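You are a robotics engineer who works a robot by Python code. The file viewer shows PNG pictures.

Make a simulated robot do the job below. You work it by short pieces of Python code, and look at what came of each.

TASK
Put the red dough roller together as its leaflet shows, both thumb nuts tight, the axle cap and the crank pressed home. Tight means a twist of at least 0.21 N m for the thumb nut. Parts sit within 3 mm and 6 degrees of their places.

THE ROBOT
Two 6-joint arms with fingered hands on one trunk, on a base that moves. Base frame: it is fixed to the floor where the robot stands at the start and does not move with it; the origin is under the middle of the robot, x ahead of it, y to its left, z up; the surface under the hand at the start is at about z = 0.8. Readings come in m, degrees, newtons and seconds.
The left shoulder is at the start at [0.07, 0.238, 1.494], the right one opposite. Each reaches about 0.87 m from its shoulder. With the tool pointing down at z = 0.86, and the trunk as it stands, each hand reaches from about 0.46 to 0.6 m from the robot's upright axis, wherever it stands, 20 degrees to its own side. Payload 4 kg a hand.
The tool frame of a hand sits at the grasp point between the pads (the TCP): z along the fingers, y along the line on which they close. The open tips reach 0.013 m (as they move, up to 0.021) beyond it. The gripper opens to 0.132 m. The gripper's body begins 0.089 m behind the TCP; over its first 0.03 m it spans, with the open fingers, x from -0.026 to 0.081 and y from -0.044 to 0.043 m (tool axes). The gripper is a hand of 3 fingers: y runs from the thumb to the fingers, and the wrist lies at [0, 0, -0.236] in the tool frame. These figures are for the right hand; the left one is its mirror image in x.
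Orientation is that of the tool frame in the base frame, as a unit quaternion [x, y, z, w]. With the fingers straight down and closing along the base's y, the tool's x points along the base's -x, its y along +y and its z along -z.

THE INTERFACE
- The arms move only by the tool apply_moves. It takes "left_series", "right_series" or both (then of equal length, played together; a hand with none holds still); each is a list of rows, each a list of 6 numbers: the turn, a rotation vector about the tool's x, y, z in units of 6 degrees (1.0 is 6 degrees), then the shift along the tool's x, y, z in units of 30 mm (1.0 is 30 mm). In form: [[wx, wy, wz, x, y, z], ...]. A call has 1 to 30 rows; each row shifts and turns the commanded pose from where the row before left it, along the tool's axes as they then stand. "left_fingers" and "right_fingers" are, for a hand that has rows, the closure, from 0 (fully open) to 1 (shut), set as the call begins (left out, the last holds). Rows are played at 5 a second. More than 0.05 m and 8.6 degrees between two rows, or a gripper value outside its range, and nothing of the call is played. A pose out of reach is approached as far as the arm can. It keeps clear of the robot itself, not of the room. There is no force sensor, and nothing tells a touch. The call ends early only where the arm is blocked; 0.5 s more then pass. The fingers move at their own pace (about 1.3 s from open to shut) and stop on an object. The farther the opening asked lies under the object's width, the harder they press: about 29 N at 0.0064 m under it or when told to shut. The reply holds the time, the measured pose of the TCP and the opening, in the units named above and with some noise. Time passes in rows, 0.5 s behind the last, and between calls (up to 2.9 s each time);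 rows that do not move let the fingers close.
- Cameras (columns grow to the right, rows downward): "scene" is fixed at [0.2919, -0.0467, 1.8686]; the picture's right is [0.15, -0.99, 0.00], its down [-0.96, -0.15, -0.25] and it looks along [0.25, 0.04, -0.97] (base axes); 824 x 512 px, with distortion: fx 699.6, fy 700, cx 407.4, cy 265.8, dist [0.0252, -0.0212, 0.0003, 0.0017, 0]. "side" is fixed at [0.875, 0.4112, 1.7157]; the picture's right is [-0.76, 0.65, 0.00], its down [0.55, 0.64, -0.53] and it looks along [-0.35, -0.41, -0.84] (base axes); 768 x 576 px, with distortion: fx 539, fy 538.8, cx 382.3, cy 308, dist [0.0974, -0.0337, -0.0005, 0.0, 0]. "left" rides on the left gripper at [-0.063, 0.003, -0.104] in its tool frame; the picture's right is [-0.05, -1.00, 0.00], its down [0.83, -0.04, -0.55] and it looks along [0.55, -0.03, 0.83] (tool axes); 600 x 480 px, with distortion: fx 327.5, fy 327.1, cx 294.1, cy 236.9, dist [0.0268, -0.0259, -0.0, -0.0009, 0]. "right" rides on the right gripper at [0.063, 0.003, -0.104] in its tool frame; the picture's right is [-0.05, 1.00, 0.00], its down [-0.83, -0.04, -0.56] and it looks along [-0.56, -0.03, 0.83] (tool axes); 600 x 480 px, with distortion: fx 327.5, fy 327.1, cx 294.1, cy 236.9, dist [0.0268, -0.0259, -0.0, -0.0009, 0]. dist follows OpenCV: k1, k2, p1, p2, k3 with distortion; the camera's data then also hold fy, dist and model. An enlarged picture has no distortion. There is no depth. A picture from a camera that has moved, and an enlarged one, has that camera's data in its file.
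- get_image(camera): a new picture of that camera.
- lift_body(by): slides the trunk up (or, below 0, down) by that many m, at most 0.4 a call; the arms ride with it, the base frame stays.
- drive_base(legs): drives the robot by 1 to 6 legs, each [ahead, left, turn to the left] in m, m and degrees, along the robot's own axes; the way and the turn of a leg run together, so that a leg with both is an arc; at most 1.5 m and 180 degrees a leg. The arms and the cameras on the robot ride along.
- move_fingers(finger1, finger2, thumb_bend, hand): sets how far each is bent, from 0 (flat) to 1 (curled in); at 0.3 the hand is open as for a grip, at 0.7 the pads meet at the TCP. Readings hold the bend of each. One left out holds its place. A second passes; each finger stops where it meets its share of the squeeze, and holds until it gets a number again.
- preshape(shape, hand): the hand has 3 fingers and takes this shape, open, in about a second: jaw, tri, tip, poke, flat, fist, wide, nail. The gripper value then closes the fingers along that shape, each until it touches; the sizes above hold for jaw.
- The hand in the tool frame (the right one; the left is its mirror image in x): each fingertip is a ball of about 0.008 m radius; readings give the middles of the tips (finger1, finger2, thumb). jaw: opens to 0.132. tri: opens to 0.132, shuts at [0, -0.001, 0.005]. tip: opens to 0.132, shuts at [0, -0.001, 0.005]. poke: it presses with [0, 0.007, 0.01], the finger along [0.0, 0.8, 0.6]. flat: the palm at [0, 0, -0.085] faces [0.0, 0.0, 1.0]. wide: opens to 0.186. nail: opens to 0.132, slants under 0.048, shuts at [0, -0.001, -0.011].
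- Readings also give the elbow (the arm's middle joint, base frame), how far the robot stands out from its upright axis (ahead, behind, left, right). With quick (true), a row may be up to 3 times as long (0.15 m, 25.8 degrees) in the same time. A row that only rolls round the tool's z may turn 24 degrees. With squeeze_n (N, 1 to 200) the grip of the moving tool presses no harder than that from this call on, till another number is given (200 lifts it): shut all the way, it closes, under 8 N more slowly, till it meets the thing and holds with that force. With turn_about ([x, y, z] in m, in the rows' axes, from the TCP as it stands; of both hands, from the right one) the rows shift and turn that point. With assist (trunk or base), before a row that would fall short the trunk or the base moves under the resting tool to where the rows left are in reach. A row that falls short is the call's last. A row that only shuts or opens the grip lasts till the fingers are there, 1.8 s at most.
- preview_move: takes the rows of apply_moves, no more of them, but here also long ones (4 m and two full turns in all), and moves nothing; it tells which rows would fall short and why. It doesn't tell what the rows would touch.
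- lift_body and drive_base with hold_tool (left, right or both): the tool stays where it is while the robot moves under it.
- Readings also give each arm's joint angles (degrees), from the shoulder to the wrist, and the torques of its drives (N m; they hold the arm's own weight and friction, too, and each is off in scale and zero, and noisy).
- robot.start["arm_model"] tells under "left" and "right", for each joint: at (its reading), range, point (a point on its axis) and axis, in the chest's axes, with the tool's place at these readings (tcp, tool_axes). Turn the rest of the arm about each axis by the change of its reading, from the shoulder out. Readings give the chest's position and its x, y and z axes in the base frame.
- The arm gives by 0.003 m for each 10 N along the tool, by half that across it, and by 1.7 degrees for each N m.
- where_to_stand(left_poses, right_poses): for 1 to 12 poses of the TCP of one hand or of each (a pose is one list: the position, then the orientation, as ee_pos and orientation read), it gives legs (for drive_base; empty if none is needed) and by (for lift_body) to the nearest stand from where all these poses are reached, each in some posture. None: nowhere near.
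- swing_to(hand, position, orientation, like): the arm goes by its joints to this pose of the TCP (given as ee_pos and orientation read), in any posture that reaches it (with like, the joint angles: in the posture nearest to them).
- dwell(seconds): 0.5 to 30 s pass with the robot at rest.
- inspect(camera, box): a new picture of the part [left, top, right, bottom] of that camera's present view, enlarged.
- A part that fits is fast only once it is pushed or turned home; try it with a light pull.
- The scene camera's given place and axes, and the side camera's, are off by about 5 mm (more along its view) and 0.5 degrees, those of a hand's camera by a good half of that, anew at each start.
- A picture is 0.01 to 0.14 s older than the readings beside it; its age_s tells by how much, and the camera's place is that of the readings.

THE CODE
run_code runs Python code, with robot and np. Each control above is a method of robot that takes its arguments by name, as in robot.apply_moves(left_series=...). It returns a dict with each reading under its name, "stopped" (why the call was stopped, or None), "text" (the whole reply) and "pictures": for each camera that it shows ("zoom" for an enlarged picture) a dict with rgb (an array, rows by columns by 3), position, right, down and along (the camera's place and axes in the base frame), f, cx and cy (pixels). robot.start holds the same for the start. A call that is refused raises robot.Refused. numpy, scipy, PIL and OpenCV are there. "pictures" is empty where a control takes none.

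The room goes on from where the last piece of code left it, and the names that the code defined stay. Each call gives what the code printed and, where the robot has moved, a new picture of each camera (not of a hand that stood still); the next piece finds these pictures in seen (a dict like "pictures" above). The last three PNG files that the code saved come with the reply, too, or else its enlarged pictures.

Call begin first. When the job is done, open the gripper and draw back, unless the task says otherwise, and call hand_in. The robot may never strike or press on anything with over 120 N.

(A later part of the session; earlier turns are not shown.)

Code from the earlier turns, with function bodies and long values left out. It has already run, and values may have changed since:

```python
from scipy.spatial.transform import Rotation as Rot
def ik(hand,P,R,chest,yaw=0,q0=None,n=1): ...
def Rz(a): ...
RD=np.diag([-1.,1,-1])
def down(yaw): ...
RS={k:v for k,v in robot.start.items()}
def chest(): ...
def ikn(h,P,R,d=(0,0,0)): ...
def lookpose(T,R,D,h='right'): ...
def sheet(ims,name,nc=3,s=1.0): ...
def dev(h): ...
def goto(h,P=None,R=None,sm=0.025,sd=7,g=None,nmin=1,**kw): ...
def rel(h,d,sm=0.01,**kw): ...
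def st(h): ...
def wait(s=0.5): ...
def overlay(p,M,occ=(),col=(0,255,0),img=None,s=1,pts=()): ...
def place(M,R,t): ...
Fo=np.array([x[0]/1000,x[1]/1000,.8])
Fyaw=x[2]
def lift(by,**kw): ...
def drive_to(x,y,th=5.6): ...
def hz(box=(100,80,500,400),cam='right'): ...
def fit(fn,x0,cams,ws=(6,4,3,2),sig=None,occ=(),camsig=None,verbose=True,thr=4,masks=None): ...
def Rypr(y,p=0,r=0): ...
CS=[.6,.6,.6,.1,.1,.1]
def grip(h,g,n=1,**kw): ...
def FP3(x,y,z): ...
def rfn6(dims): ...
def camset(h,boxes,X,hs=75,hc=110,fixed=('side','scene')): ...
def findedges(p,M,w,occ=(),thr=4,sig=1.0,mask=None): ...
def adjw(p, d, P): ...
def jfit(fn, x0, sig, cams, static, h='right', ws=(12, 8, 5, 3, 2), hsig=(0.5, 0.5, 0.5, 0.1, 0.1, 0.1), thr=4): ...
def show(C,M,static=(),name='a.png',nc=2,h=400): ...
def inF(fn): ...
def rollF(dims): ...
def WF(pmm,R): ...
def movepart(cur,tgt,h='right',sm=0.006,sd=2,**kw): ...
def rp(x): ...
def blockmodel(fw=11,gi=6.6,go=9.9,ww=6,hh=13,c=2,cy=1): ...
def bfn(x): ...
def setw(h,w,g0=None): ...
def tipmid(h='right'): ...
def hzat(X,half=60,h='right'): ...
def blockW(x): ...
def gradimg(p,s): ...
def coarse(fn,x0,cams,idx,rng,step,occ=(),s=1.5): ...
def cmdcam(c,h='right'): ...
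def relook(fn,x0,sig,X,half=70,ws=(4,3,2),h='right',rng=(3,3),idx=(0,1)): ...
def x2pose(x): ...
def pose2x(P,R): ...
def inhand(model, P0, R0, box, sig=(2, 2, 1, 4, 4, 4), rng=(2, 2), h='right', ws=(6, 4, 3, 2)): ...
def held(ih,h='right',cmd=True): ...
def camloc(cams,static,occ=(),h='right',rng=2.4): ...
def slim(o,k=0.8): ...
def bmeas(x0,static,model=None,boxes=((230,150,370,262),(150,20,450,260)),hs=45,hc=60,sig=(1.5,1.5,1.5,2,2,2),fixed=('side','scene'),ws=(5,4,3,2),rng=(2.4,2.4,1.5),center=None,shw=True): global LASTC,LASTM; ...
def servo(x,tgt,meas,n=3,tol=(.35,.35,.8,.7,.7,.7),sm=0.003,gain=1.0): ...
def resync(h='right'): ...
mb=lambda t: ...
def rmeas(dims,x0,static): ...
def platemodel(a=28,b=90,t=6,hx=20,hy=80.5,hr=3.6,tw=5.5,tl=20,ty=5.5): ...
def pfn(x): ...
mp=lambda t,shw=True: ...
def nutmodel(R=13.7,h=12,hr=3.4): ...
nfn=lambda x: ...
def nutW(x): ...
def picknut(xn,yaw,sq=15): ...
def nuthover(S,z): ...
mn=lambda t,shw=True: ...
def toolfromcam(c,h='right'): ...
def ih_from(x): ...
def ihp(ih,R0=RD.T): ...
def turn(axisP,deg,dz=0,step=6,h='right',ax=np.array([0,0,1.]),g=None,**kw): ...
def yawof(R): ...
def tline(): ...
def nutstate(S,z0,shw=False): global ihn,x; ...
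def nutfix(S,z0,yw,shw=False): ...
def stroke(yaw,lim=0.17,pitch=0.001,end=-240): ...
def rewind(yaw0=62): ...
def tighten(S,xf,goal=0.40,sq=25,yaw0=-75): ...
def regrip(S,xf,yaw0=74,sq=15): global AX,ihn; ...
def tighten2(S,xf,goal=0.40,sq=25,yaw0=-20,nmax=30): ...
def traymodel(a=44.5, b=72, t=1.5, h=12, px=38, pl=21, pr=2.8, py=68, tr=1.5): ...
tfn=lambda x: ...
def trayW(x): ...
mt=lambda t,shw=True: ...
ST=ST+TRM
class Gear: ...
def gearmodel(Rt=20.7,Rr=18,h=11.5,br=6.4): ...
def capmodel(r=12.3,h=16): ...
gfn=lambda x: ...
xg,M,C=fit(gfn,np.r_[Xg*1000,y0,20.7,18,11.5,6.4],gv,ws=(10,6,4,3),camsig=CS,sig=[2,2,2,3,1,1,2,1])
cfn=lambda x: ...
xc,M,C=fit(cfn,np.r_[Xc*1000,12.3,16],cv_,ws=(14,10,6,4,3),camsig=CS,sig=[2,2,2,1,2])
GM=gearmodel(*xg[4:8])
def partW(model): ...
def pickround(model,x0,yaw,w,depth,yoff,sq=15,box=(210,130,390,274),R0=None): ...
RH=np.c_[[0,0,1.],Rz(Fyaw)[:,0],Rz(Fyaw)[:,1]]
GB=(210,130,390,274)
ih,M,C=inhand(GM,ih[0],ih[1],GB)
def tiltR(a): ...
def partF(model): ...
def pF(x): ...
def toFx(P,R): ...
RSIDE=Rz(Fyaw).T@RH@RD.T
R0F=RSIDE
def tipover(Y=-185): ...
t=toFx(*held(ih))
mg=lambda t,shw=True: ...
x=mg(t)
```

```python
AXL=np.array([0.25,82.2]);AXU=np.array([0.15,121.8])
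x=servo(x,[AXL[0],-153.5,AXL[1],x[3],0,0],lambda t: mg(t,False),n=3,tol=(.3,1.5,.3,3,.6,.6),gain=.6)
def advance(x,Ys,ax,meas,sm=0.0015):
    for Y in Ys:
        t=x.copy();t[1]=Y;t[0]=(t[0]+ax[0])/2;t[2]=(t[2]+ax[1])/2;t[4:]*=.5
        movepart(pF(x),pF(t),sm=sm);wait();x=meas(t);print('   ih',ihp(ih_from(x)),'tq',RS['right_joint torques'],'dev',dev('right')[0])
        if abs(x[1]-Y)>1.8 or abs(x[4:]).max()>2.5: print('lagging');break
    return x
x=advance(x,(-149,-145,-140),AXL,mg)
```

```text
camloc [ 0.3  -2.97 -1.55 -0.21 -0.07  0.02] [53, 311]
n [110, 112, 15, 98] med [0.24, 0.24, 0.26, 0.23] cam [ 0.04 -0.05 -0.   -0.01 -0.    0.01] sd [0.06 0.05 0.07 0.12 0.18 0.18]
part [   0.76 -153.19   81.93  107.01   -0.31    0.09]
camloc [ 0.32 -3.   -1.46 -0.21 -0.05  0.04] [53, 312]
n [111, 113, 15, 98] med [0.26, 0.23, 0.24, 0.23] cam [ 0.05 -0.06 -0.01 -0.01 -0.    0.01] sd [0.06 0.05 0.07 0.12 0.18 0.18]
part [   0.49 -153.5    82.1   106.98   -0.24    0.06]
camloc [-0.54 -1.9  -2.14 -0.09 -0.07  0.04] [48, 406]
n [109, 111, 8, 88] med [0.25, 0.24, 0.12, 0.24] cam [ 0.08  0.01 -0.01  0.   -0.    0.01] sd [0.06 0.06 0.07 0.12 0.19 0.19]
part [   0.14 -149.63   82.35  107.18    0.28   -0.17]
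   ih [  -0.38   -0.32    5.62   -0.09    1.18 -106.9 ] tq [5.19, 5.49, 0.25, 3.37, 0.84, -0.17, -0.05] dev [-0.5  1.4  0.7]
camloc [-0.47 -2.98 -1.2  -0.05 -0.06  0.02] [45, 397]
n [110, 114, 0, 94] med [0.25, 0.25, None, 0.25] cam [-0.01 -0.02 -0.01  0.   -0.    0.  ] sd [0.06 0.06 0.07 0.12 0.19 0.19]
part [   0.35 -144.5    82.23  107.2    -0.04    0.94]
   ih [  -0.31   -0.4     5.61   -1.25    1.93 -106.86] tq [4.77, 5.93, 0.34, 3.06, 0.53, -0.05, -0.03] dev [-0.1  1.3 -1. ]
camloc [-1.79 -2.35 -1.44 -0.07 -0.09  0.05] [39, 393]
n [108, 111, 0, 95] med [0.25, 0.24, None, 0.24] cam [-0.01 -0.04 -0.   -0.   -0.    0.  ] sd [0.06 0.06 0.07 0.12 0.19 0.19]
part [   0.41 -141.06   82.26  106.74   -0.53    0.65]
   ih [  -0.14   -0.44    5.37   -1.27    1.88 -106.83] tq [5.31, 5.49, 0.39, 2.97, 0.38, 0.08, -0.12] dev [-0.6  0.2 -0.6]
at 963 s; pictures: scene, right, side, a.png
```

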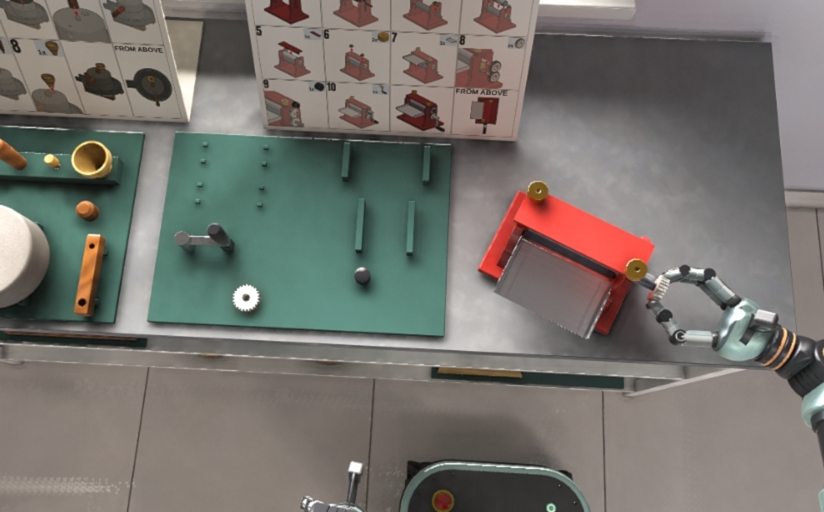

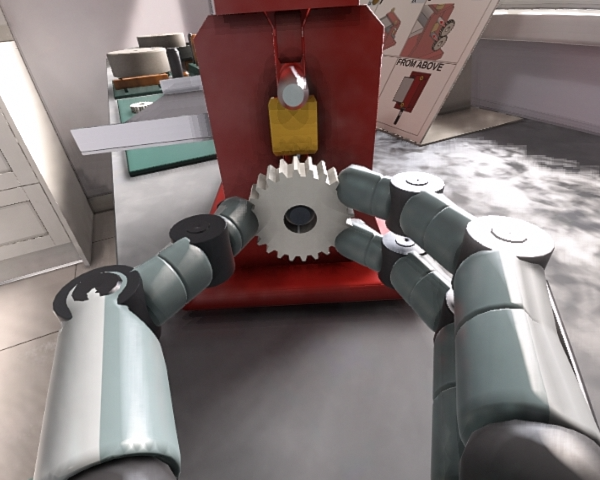

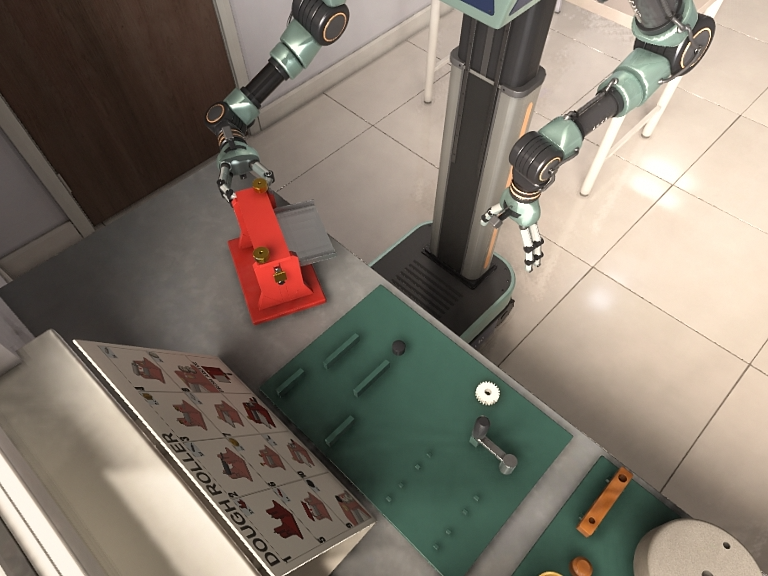

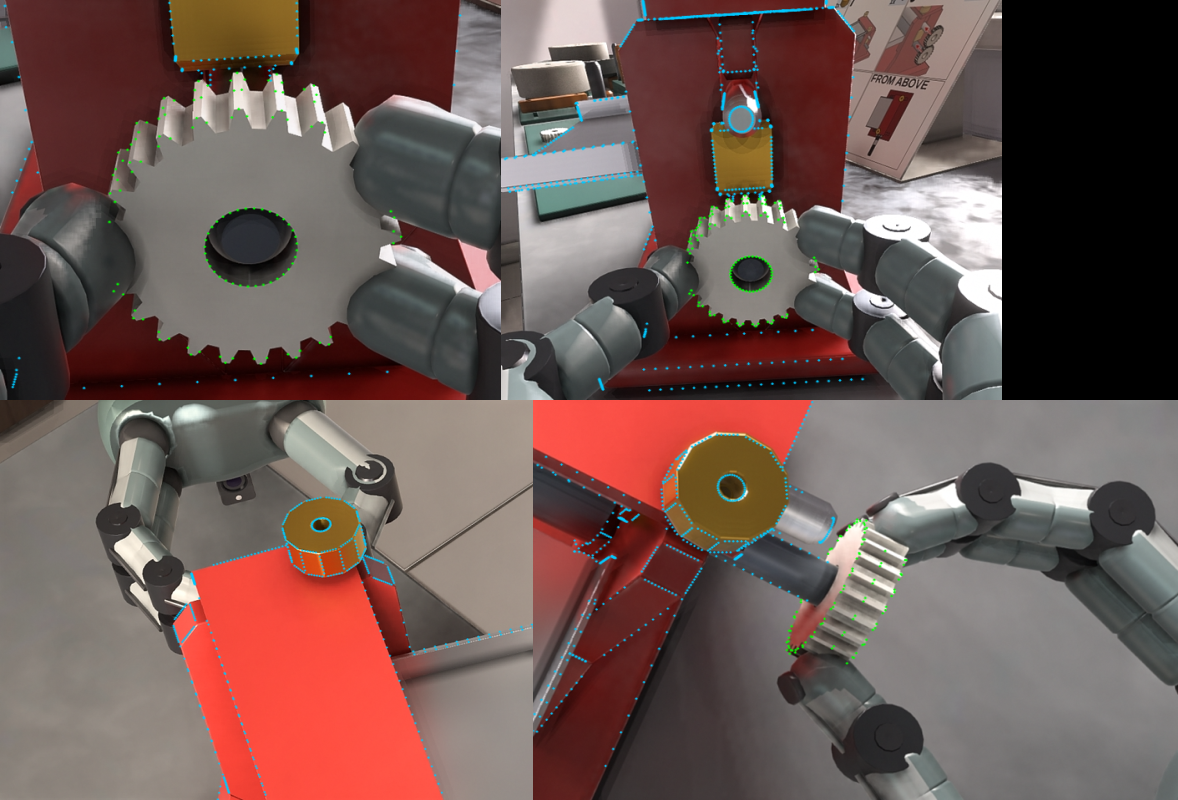

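```python
rel('right',[0,0,0.0005])
def advance(x,Ys,meas,sm=0.002):
    for Y in Ys:
        t=x.copy();t[1]=Y;rel('right',Rz(Fyaw)@[0,(Y-x[1])/1000,0],sm=sm);wait();x=meas(t);print('   ih',ihp(ih_from(x)),'tq',RS['right_joint torques'],'dev',dev('right')[0])
        if abs(x[1]-Y)>1.8 or abs(x[4:]).max()>2.5: print('lagging');break
    return x
x=advance(x,(-130,-118,-108,-104,-102.5),mg)
```

```text
camloc [-0.37 -2.1  -1.11 -0.13 -0.09  0.03] [32, 261]
n [97, 101, 0, 76] med [0.25, 0.24, None, 0.26] cam [ 0.02 -0.02  0.01 -0.   -0.    0.  ] sd [0.06 0.08 0.08 0.13 0.25 0.22]
part [   0.65 -129.44   82.93  106.94   -0.35   -0.68]
   ih [  -0.27   -0.53    5.4    -0.46    0.96 -107.07] tq [6.3, 5.37, 0.51, 3.61, 1.05, 0.1, -0.01] dev [-0.6  0.3 -0.7]
camloc [ 0.44 -2.54 -1.85  0.05 -0.15 -0.02] [18, 345]
n [94, 99, 0, 61] med [0.26, 0.24, None, 0.28] cam [ 0.02 -0.08 -0.    0.01 -0.01  0.  ] sd [0.06 0.09 0.08 0.15 0.3  0.23]
part [   0.66 -118.15   82.57  106.97   -0.57    0.4 ]
   ih [  -0.07   -0.52    5.16   -1.03    1.56 -106.97] tq [6.07, 5.09, 0.47, 3.25, 0.71, 0.18, -0.05] dev [-0.3 -0.5 -0.8]
camloc [-0.54 -1.93 -1.98 -0.08 -0.2  -0.02] [15, 338]
n [89, 91, 0, 31] med [0.27, 0.24, None, 0.24] cam [-0.01 -0.06  0.   -0.   -0.01 -0.  ] sd [0.06 0.13 0.09 0.17 0.34 0.31]
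part [   0.45 -108.27   82.5   106.92   -0.62    0.4 ]
   ih [   0.02   -0.51    5.08   -1.22    1.49 -107.  ] tq [5.45, 4.1, 0.32, 3.18, 0.45, 0.17, -0.05] dev [-0.2 -0.6 -1.1]
camloc [ 0.16 -2.33 -0.51 -0.14 -0.12  0.01] [18, 250]
n [90, 93, 0, 17] med [0.27, 0.23, None, 0.25] cam [-0.01 -0.1   0.   -0.01 -0.01  0.  ] sd [0.06 0.15 0.09 0.18 0.36 0.31]
part [   0.55 -104.38   82.69  106.95   -0.53    0.38]
   ih [   0.08   -0.56    4.96   -1.31    1.68 -106.95] tq [5.99, 4.17, 0.57, 2.95, 0.44, 0.23, -0.02] dev [-0.   0.4 -0.5]
camloc [ 0.69 -2.31 -2.25 -0.22 -0.16  0.03] [17, 229]
n [89, 93, 0, 16] med [0.27, 0.23, None, 0.5] cam [-0.02 -0.12 -0.01 -0.01 -0.01  0.  ] sd [0.06 0.16 0.1  0.18 0.38 0.31]
part [   0.54 -102.73   82.76  106.89   -0.51    0.44]
   ih [   0.12   -0.58    4.82   -1.35    1.86 -106.93] tq [6.1, 3.63, 0.38, 3.02, 0.43, 0.31, -0.08] dev [ 0.2 -0.1 -0.7]
at 971 s; pictures: scene, right, side, a.png
```

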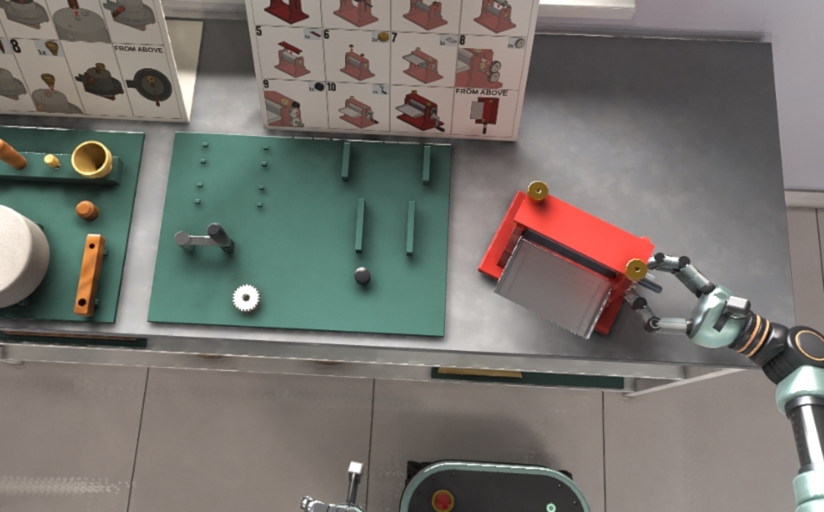

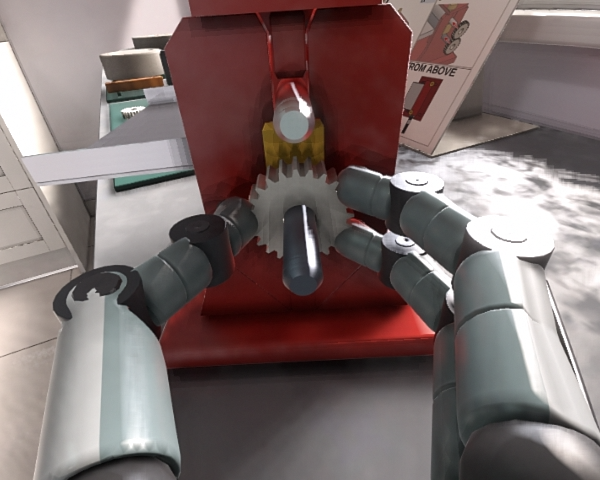

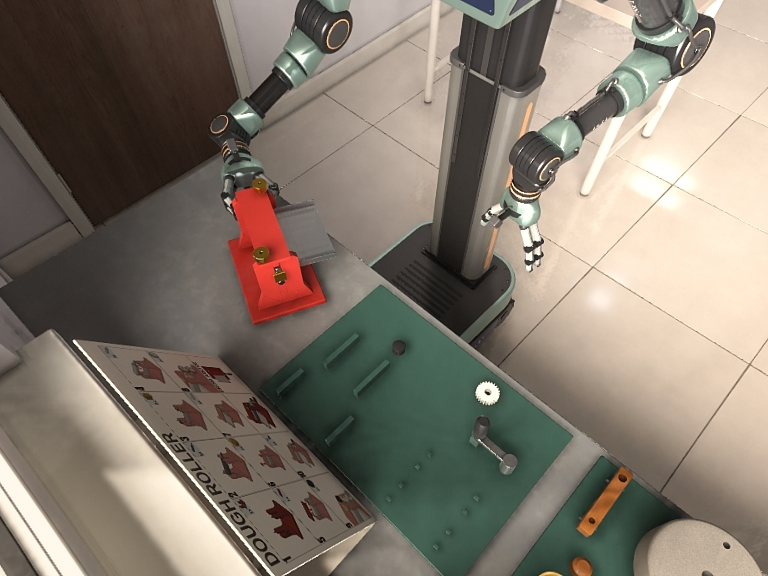

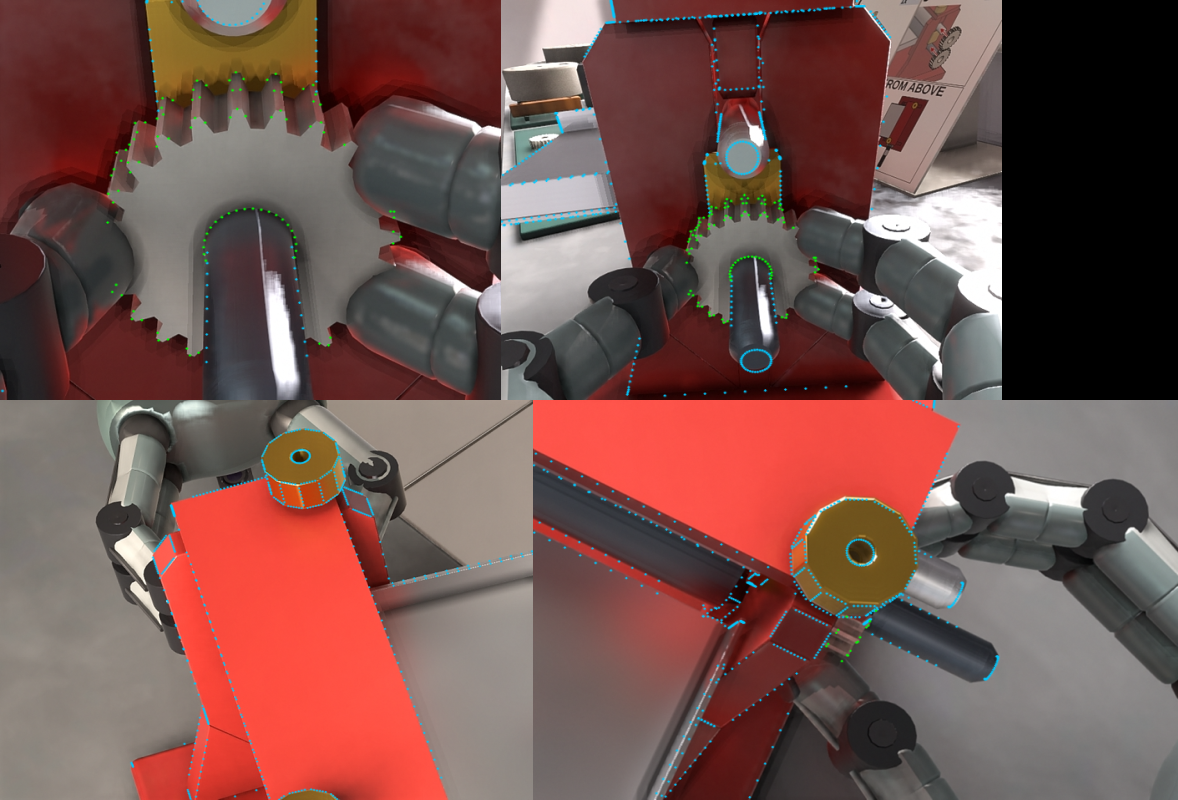

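```python
x=advance(x,(x[1]+1.2,),lambda t: mg(t,False))
grip('right',0.6);wait();x=mg(x,False)
rel('right',Rz(Fyaw)@[0,-0.055,0],sm=0.005);wait()
x=bmeas(x,ST,GM,boxes=(hzat(pF(x)[0],70),(100,0,500,320)),hs=50,hc=40,sig=(1.5,1.5,1.5,4,2,2));xG1=x.copy()
```

```text
camloc [-0.95 -1.99 -0.69  0.08 -0.19  0.03] [17, 329]
n [82, 86, 0, 14] med [0.28, 0.23, None, 0.27] cam [-0.01 -0.07 -0.    0.   -0.01  0.  ] sd [0.06 0.16 0.1  0.18 0.39 0.31]
part [   0.6  -101.98   82.55  106.82   -0.74    1.22]
   ih [  -0.     -0.63    4.89   -1.84    2.17 -106.9 ] tq [5.85, 3.32, 0.6, 3.11, 0.39, 0.29, -0.06] dev [-0.5 -0.4 -0.8]
g 0.6 w 0.0521 tips [[0.0115, 0.034, 0.005], [-0.0121, 0.0343, 0.0054], [0.0002, -0.0347, 0.0044]] bend [0.54, 0.54, 0.54]
camloc [-1.14 -1.87 -2.22 -0.25 -0.01  0.05] [19, 333]
n [126, 126, 0, 23] med [0.27, 0.24, None, 0.22] cam [-0.04 -0.13 -0.   -0.01  0.    0.  ] sd [0.05 0.12 0.08 0.13 0.26 0.26]
part [   0.31 -102.26   82.71  105.98   -0.34   -0.07]
camloc [-0.43 -2.14 -0.49 -0.18  0.    0.08] [18, 378]
n [128, 138, 0, 22] med [0.23, 0.24, None, 0.33] cam [-0.03 -0.04  0.   -0.01  0.    0.  ] sd [0.06 0.12 0.07 0.13 0.31 0.32]
part [   0.45 -102.5    82.55  106.05   -0.32   -0.3 ]
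at 977 s; pictures: scene, right, side, a.png
```

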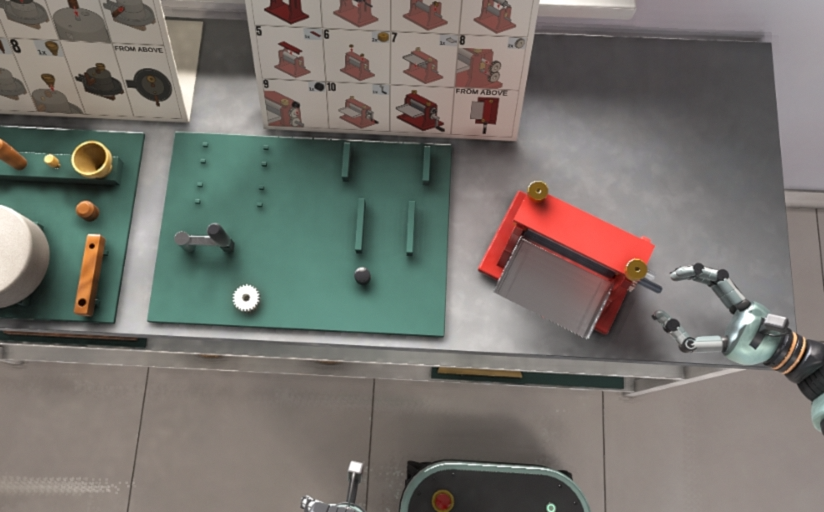

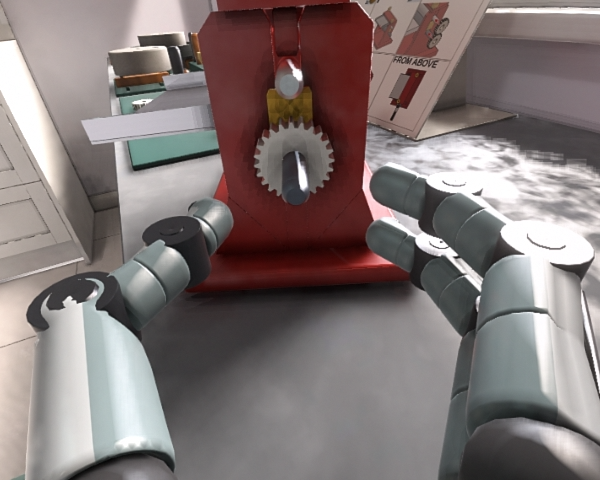

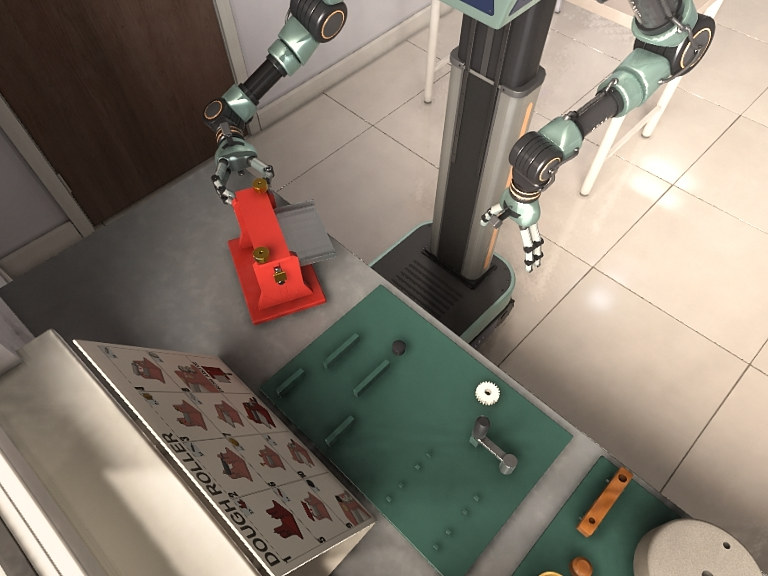

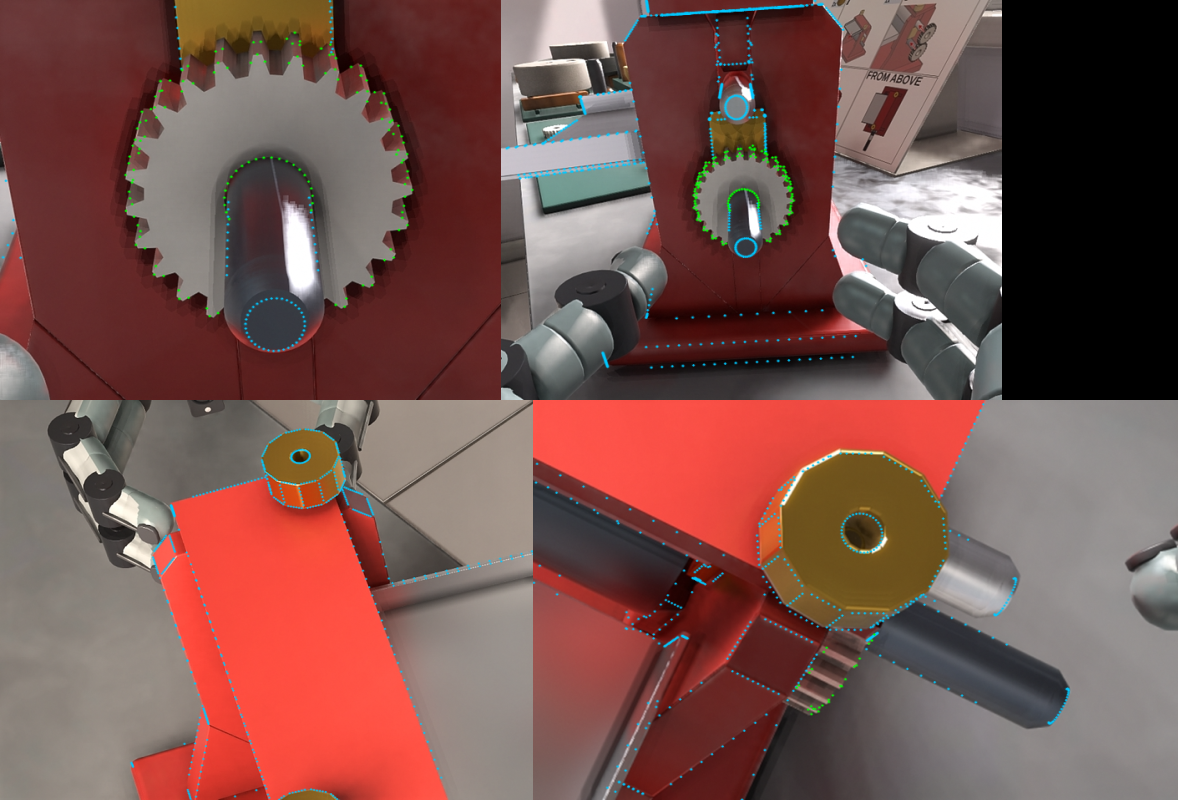

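```python
G1M=partF(GM)(xG1);ST=ST+G1M
def tipback(Y=-190):
    goto('right',FP3(0,Y,140),tiltR(90),sm=0.015,sd=6);goto('right',FP3(0,Y,210),tiltR(60),sm=0.02,sd=6)
    lift(1.488-chest()[2],hold_tool='right');goto('right',FP3(0,Y-10,230),tiltR(0),sm=0.02,sd=7)
tipback();drive_to(0.02,0.44)
G2=np.array([0.4751,0.2331,0.8176]);gv=[]
goto('right',[0.47,0.24,0.96],down(-109))
for yaw,D in ((-110,0.22),(-20,0.2)):
    R=down(yaw);P=lookpose(G2,R,D);print(P,ikn('right',P,R));goto('right',P,R);wait();gv.append(hz(hzat(G2,60)))
xx=coarse(partW(GM),np.r_[G2*1000,0,0,0],gv[1:],(0,1,3),(5,5,7.5),(.3,.3,1))
xg2,M,C=fit(partW(GM),xx,gv,ws=(8,5,4,3),sig=[2,2,.5,3,.01,.01],camsig=CS);print(xg2);show(C,M,name='b.png',h=300)
```

```text
chest [0.0613, -0.2694, 1.4853]
base [0.0185, 0.4398, 5.6]
[0.499  0.2882 0.8959] (array([  9.1,  -5.5,   0. ,  78.2,  -5.4, -87.6,  26.8]), np.float64(0.0))
[0.4303 0.2526 0.8793] (array([ -3.8,  -1.7,   0. ,  90.3,  -1.7, -86.7, -64.3]), np.float64(0.0))
n [166, 167] med [0.18, 0.19]
[476.5624 233.5965 817.4466  -6.2643   0.       0.0003]
at 998 s; pictures: scene, right, left, side, b.png
```

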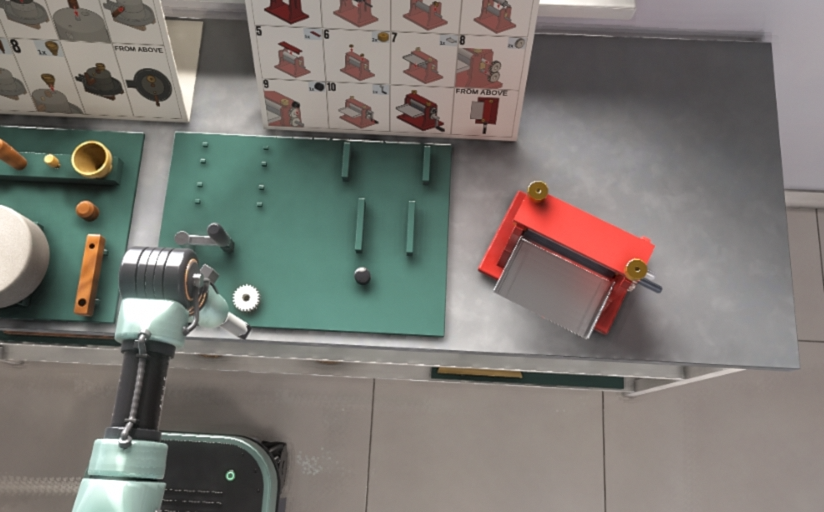

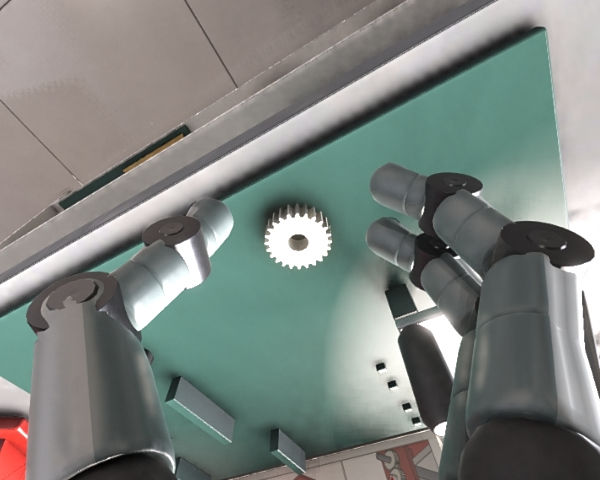

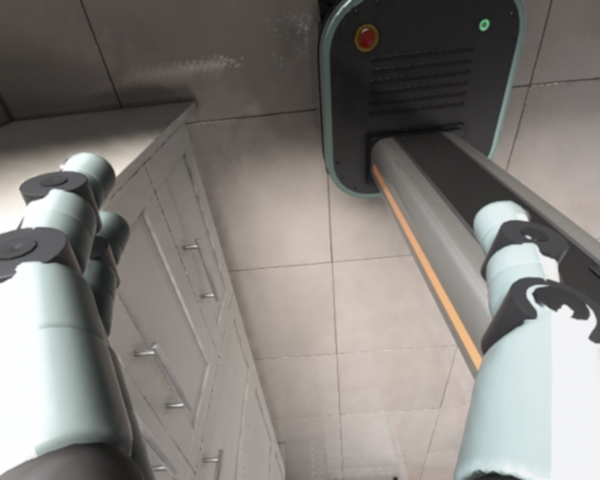

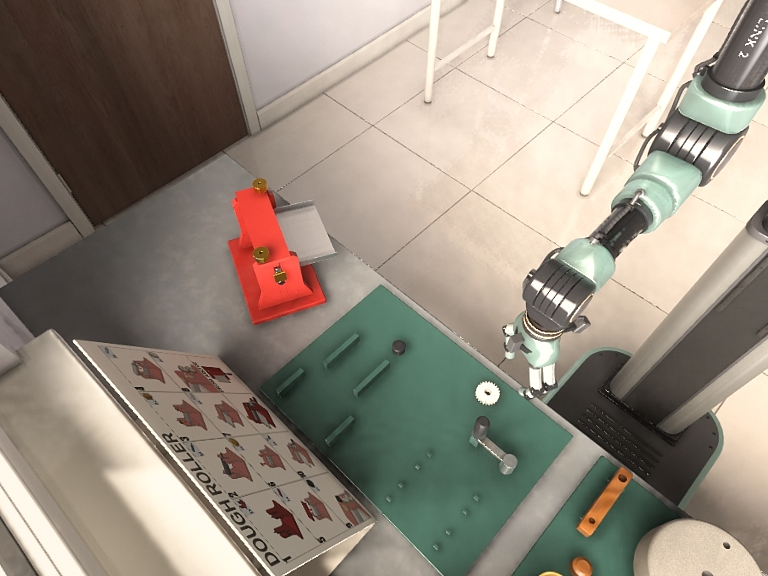

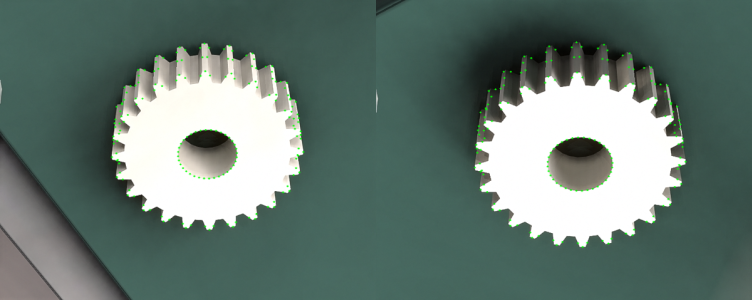

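```python
ih=pickround(GM,xg2,xg2[3]-5.5,0.05,0.0013,0.0008,sq=15)
rel('right',[0,0,0.02],sm=0.005);wait(2);ih,M,C=inhand(GM,ih[0],ih[1],GB);print(RS['right_gripper_width'])
assert ih[0][2]<0.0068 and RS['right_gripper_width']>0.025
```

```text
g 0.621 w 0.0495 [[0.0117, 0.0332, 0.0047], [-0.012, 0.0329, 0.0051], [-0.0005, -0.0342, 0.0036]]
right P [0.4741 0.2335 0.8382] eul [-11.8  -0.1   0.1] dev [-1.5 -0.1 -2.2] [ 0.1  -0.13 -0.06] w 0.0495 q [5.3, 1.4, 0.0, 73.1, 1.5, -78.2, -73.2] tq [5.81, 1.72, 0.28, 3.77, 0.1, 0.05, -0.04]
n [157] med [0.04]
[ 1.1616 -0.2736  0.2525  0.0711  0.0001 -0.0001]
right P [0.4754 0.234  0.8221] eul [-11.8  -0.2   0.1] dev [-1.4  0.7  0. ] [ 0.09 -0.24 -0.06] w 0.0499 q [6.8, 1.4, 0.0, 67.9, 1.5, -74.6, -73.3] tq [5.42, 1.06, 0.33, 3.18, 0.06, 0.17, 0.01]
g 1.0 w 0.0385 tips [[0.0128, 0.0261, 0.0052], [-0.0121, 0.0266, 0.005], [0.0, -0.0299, 0.0043]] bend [0.59, 0.59, 0.58]
right P [0.4756 0.2325 0.851 ] eul [-11.8  -0.1   0. ] dev [-1.2 -0.8 -1.1] [-0.01 -0.11 -0.06] w 0.0319 q [5.0, 1.6, 0.0, 75.6, 1.7, -80.5, -73.1] tq [6.71, 1.46, 0.22, 3.96, 0.1, 0.11, -0.06]
[[0.0128, 0.022, 0.0052], [-0.0121, 0.0225, 0.0051], [0.0002, -0.0243, 0.0028]]
n [62] med [0.28]
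in hand [ 0.1321  0.4304  4.0558  0.2514  1.2714 -0.4582]
n [61] med [0.46]
in hand [-0.2351  0.3829  4.631  -0.4416  0.0838 -0.0439]
0.0319
at 1012 s; pictures: scene, right, side, a.png
```

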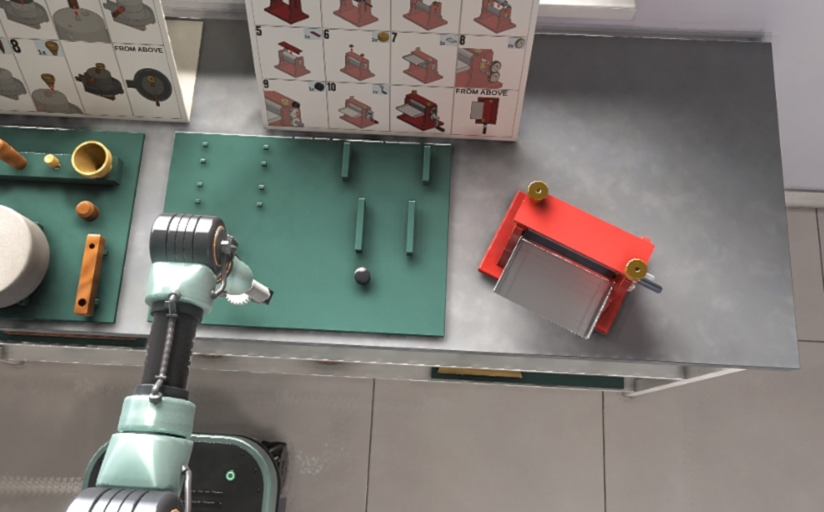

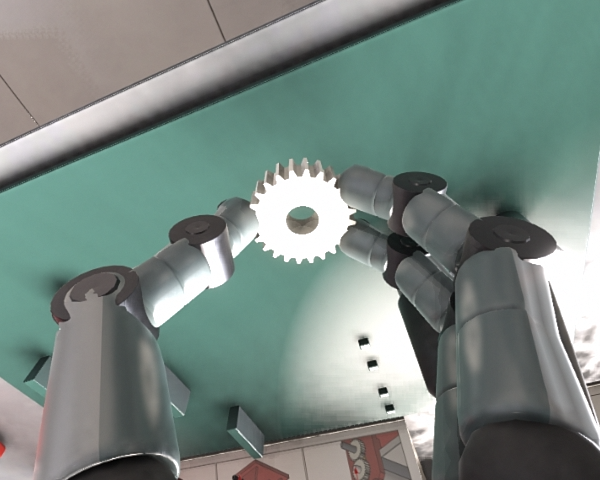

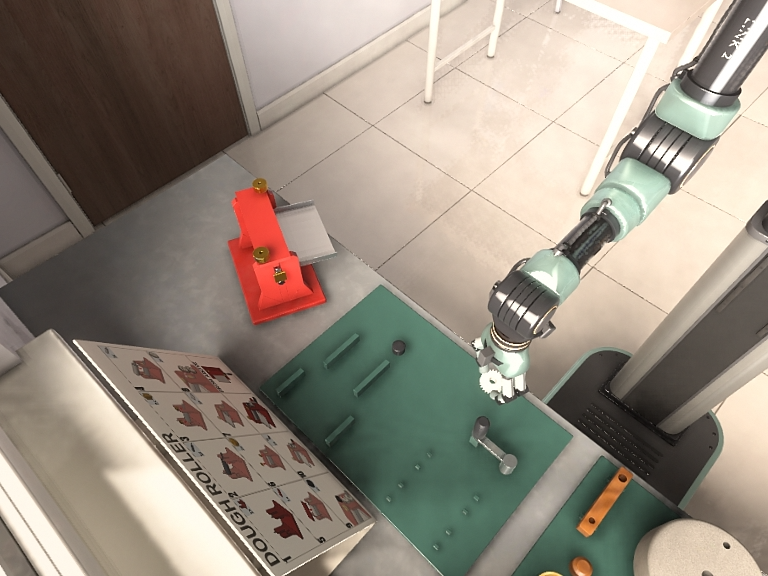

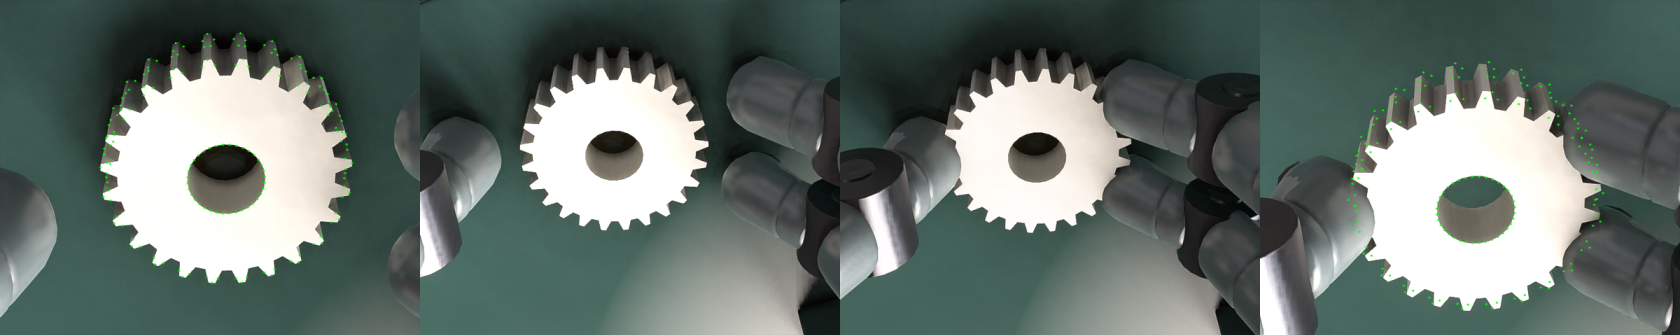

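```python
import inspect as I
st('right')
print(ih)
```

```text
right P [0.4772 0.233  0.8712] eul [-11.8  -0.1   0. ] dev [ 0.4 -0.3 -0.9] [-0.01 -0.11 -0.06] w 0.0319 q [4.1, 1.6, 0.0, 80.3, 1.7, -84.3, -73.0] tq [6.0, 1.71, 0.28, 3.78, 0.09, 0.06, -0.06]
(array([-0.0002,  0.0004,  0.0046]), array([[-0.9941,  0.1058, -0.0236],
       [ 0.1059,  0.9944, -0.0032],
       [ 0.0232, -0.0057, -0.9997]]))
at 1012 s; pictures: none, as the robot has not moved
```

```python
goto('right',[0.477,0.233,1.0],None,sm=0.012)
goto('right',[0.49,0.22,1.02],down(-109),sm=0.012); drive_to(0.06,-0.27); wait(); resync(); st('right')
ih,M,C=inhand(GM,ih[0],ih[1],GB)
sheet([overlay(C[0],M),C[0]['rgb']],'a.png',2,0.9)
print(RS['base'] if 'base' in RS else [k for k in RS])
```

```text
base [0.06, -0.273, 5.5]
right P [ 0.5288 -0.4924  1.0176] eul [-109.    -0.    -0.2] dev [-0.7  0.1  0.2] [0. 0. 0.] w 0.0313 q [7.2, 5.3, 0.0, 103.2, 5.7, -110.4, 25.7] tq [6.76, 2.37, 0.67, 3.85, 0.1, 0.14, -0.04]
n [45] med [0.19]
in hand [-0.2795 -0.172   4.6887  0.479  -1.2764  0.5623]
['stopped', 'text', 'time', 'left_ee_pos', 'left_orientation', 'left_gripper_width', 'left_shape', 'left_bend', 'left_fingertips', 'left_joint angles', 'left_joint torques', 'left_elbow', 'right_ee_pos', 'right_orientation', 'right_gripper_width', 'right_shape', 'right_bend', 'right_fingertips', 'right_joint angles', 'right_joint torques', 'right_elbow', 'trunk travel left (down, up)', 'robot x, y, heading', 'stands out', 'chest position', 'chest axes', 'pictures', 'arm_model', 'left hand out of reach, approached as far as the arm can', "left joints allow a turn about the tool's z of", "right joints allow a turn about the tool's z of", 'right hand out of reach, approached as far as the arm can']
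at 1024 s; pictures: scene, right, left, side, a.png
```

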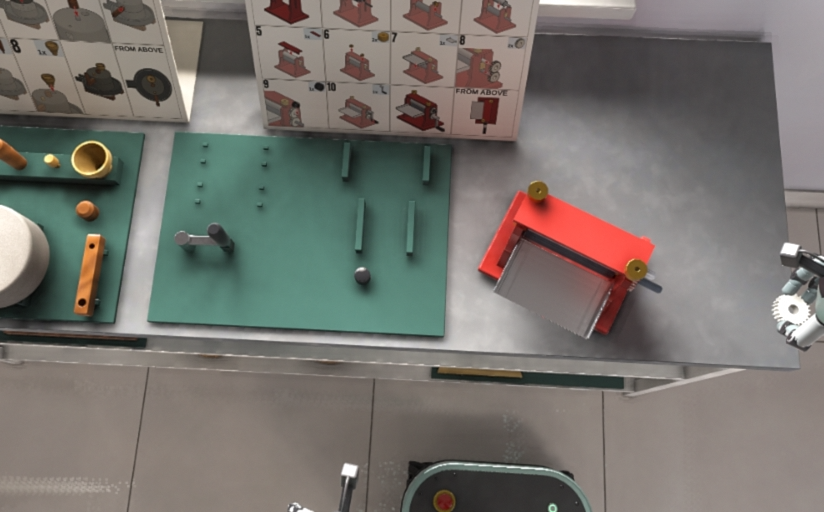

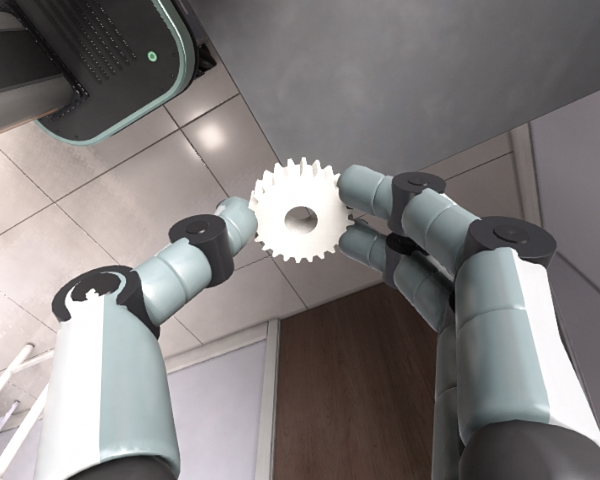

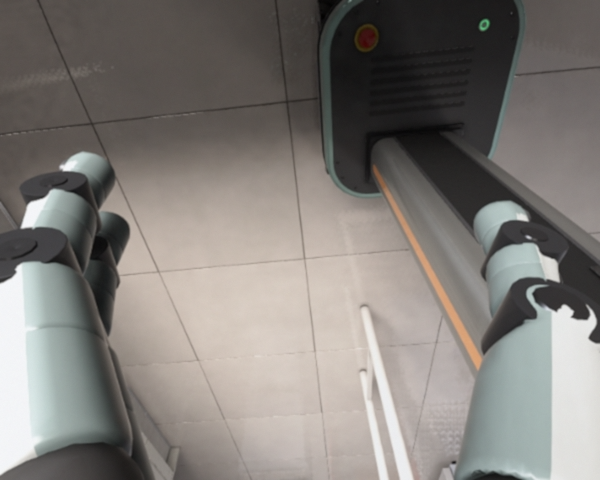

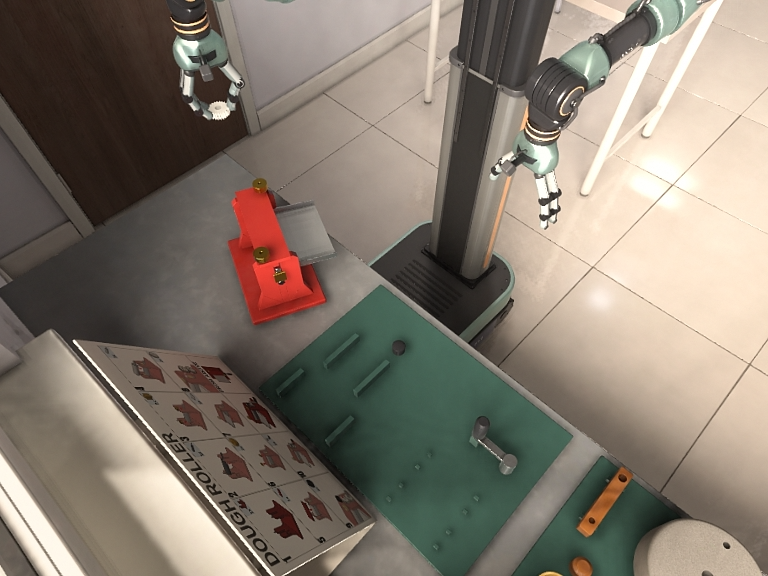

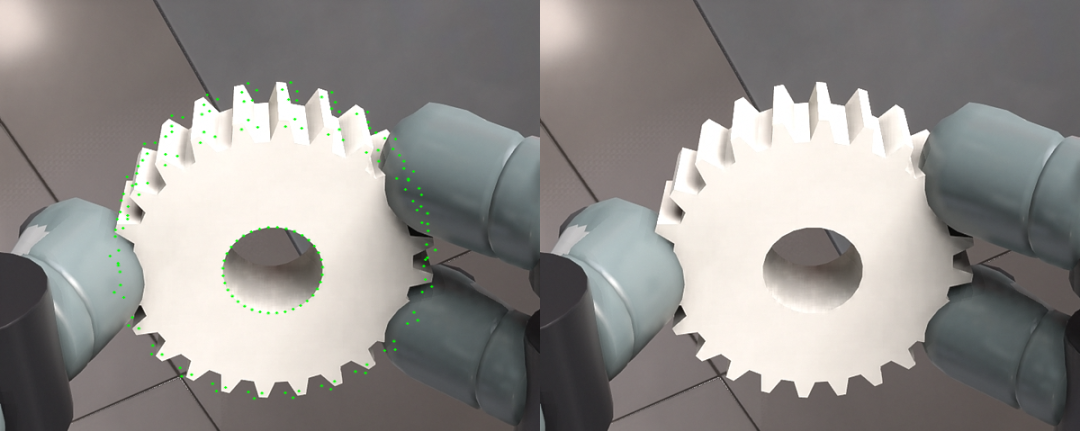

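```python
c=C[0]
R0=ih[1].copy()
best=[]
for a in np.arange(-7.5,7.6,1.5):
    fn=lambda x,a=a: place(GM,Rot.from_rotvec(np.radians(x[3:6])).as_matrix()@Rz(a)@R0,x[:3]/1000)
    x,M,C2=fit(fn,np.r_[ih[0]*1000,0,0,0],[c],ws=(4,3,2),sig=(2,2,1,3,3,3));print(a,x.round(2))
    best.append((a,x,M,C2))
sheet([overlay(b[3][0],b[2]) for b in best[:10:1]],'a.png',5,0.55)
```

```text
n [68] med [0.25]
-7.5 [-0.67 -0.15  5.37 -0.48  0.3  -1.28]
n [62] med [0.27]
-6.0 [-0.85 -0.18  5.58  0.7  -1.19 -0.35]
n [97] med [0.2]
-4.5 [-0.58 -0.16  5.18 -0.09  0.63  1.04]
n [97] med [0.23]
-3.0 [-0.58 -0.16  5.18 -0.06  0.64 -0.44]
n [97] med [0.15]
-1.5 [-0.57 -0.16  5.19 -0.06  0.64 -1.92]
n [49] med [0.23]
0.0 [-0.41 -0.18  4.85  0.63 -1.07  0.09]
n [62] med [0.16]
1.5 [-0.26 -0.16  4.65 -0.28  0.69  0.36]
n [60] med [0.11]
3.0 [-0.23 -0.17  4.55  0.24  0.12 -0.93]
n [56] med [0.15]
4.5 [-0.27 -0.17  4.68 -0.01  0.6  -0.4 ]
n [67] med [0.16]
6.0 [-0.26 -0.18  4.64  0.59  0.41  0.33]
n [65] med [0.27]
7.5 [-0.62 -0.15  5.28 -1.25  0.24 -1.26]
at 1024 s; pictures: a.png
```

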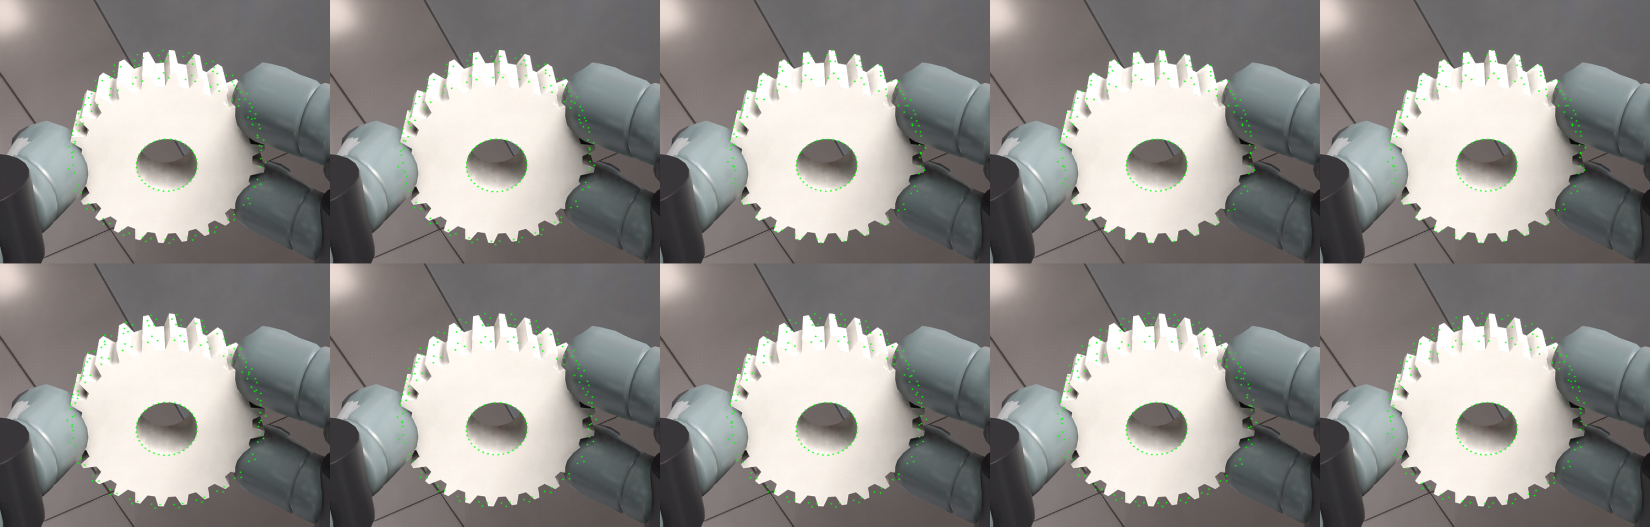

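```python
a,x,M,C2=best[3]
ih=(x[:3]/1000,Rot.from_rotvec(np.radians(x[3:6])).as_matrix()@Rz(a)@R0)
tipover(); t=toFx(*held(ih)); print(t.round(2))
ph=6.45+15*np.round((t[3]-6.45)/15); print('phase',t[3],ph)
t[:3]=[0.15,-150,121.8]; t[3]=ph; t[4:]=0
movepart(held(ih),pF(t),sm=0.008); wait(); st('right'); x=mg(t)
```

```text
chest [0.0608, -0.2728, 1.3526]
[   0.51 -181.49  138.51    9.18    0.71    0.23]
phase 9.182996191176747 6.45
right P [ 0.562  -0.3869  0.9222] eul [-178.3   87.4  -69. ] dev [ 1.2  1.1 -0.2] [-0.24  0.03 -0.08] w 0.031 q [-0.1, 18.0, 0.0, 71.8, 113.8, -71.8, -15.5] tq [4.7, 6.24, 0.12, 3.77, 0.83, -0.16, 0.02]
camloc [-1.02 -2.81 -2.36  0.01 -0.08  0.1 ] [36, 498]
n [111, 118, 60, 93] med [0.25, 0.24, 0.25, 0.26] cam [ 0.05 -0.13 -0.03  0.   -0.    0.01] sd [0.05 0.05 0.07 0.11 0.16 0.18]
part [   2.45 -151.36  119.87    7.83   -0.84   -0.27]
at 1037 s; pictures: scene, right, left, side, a.png
```

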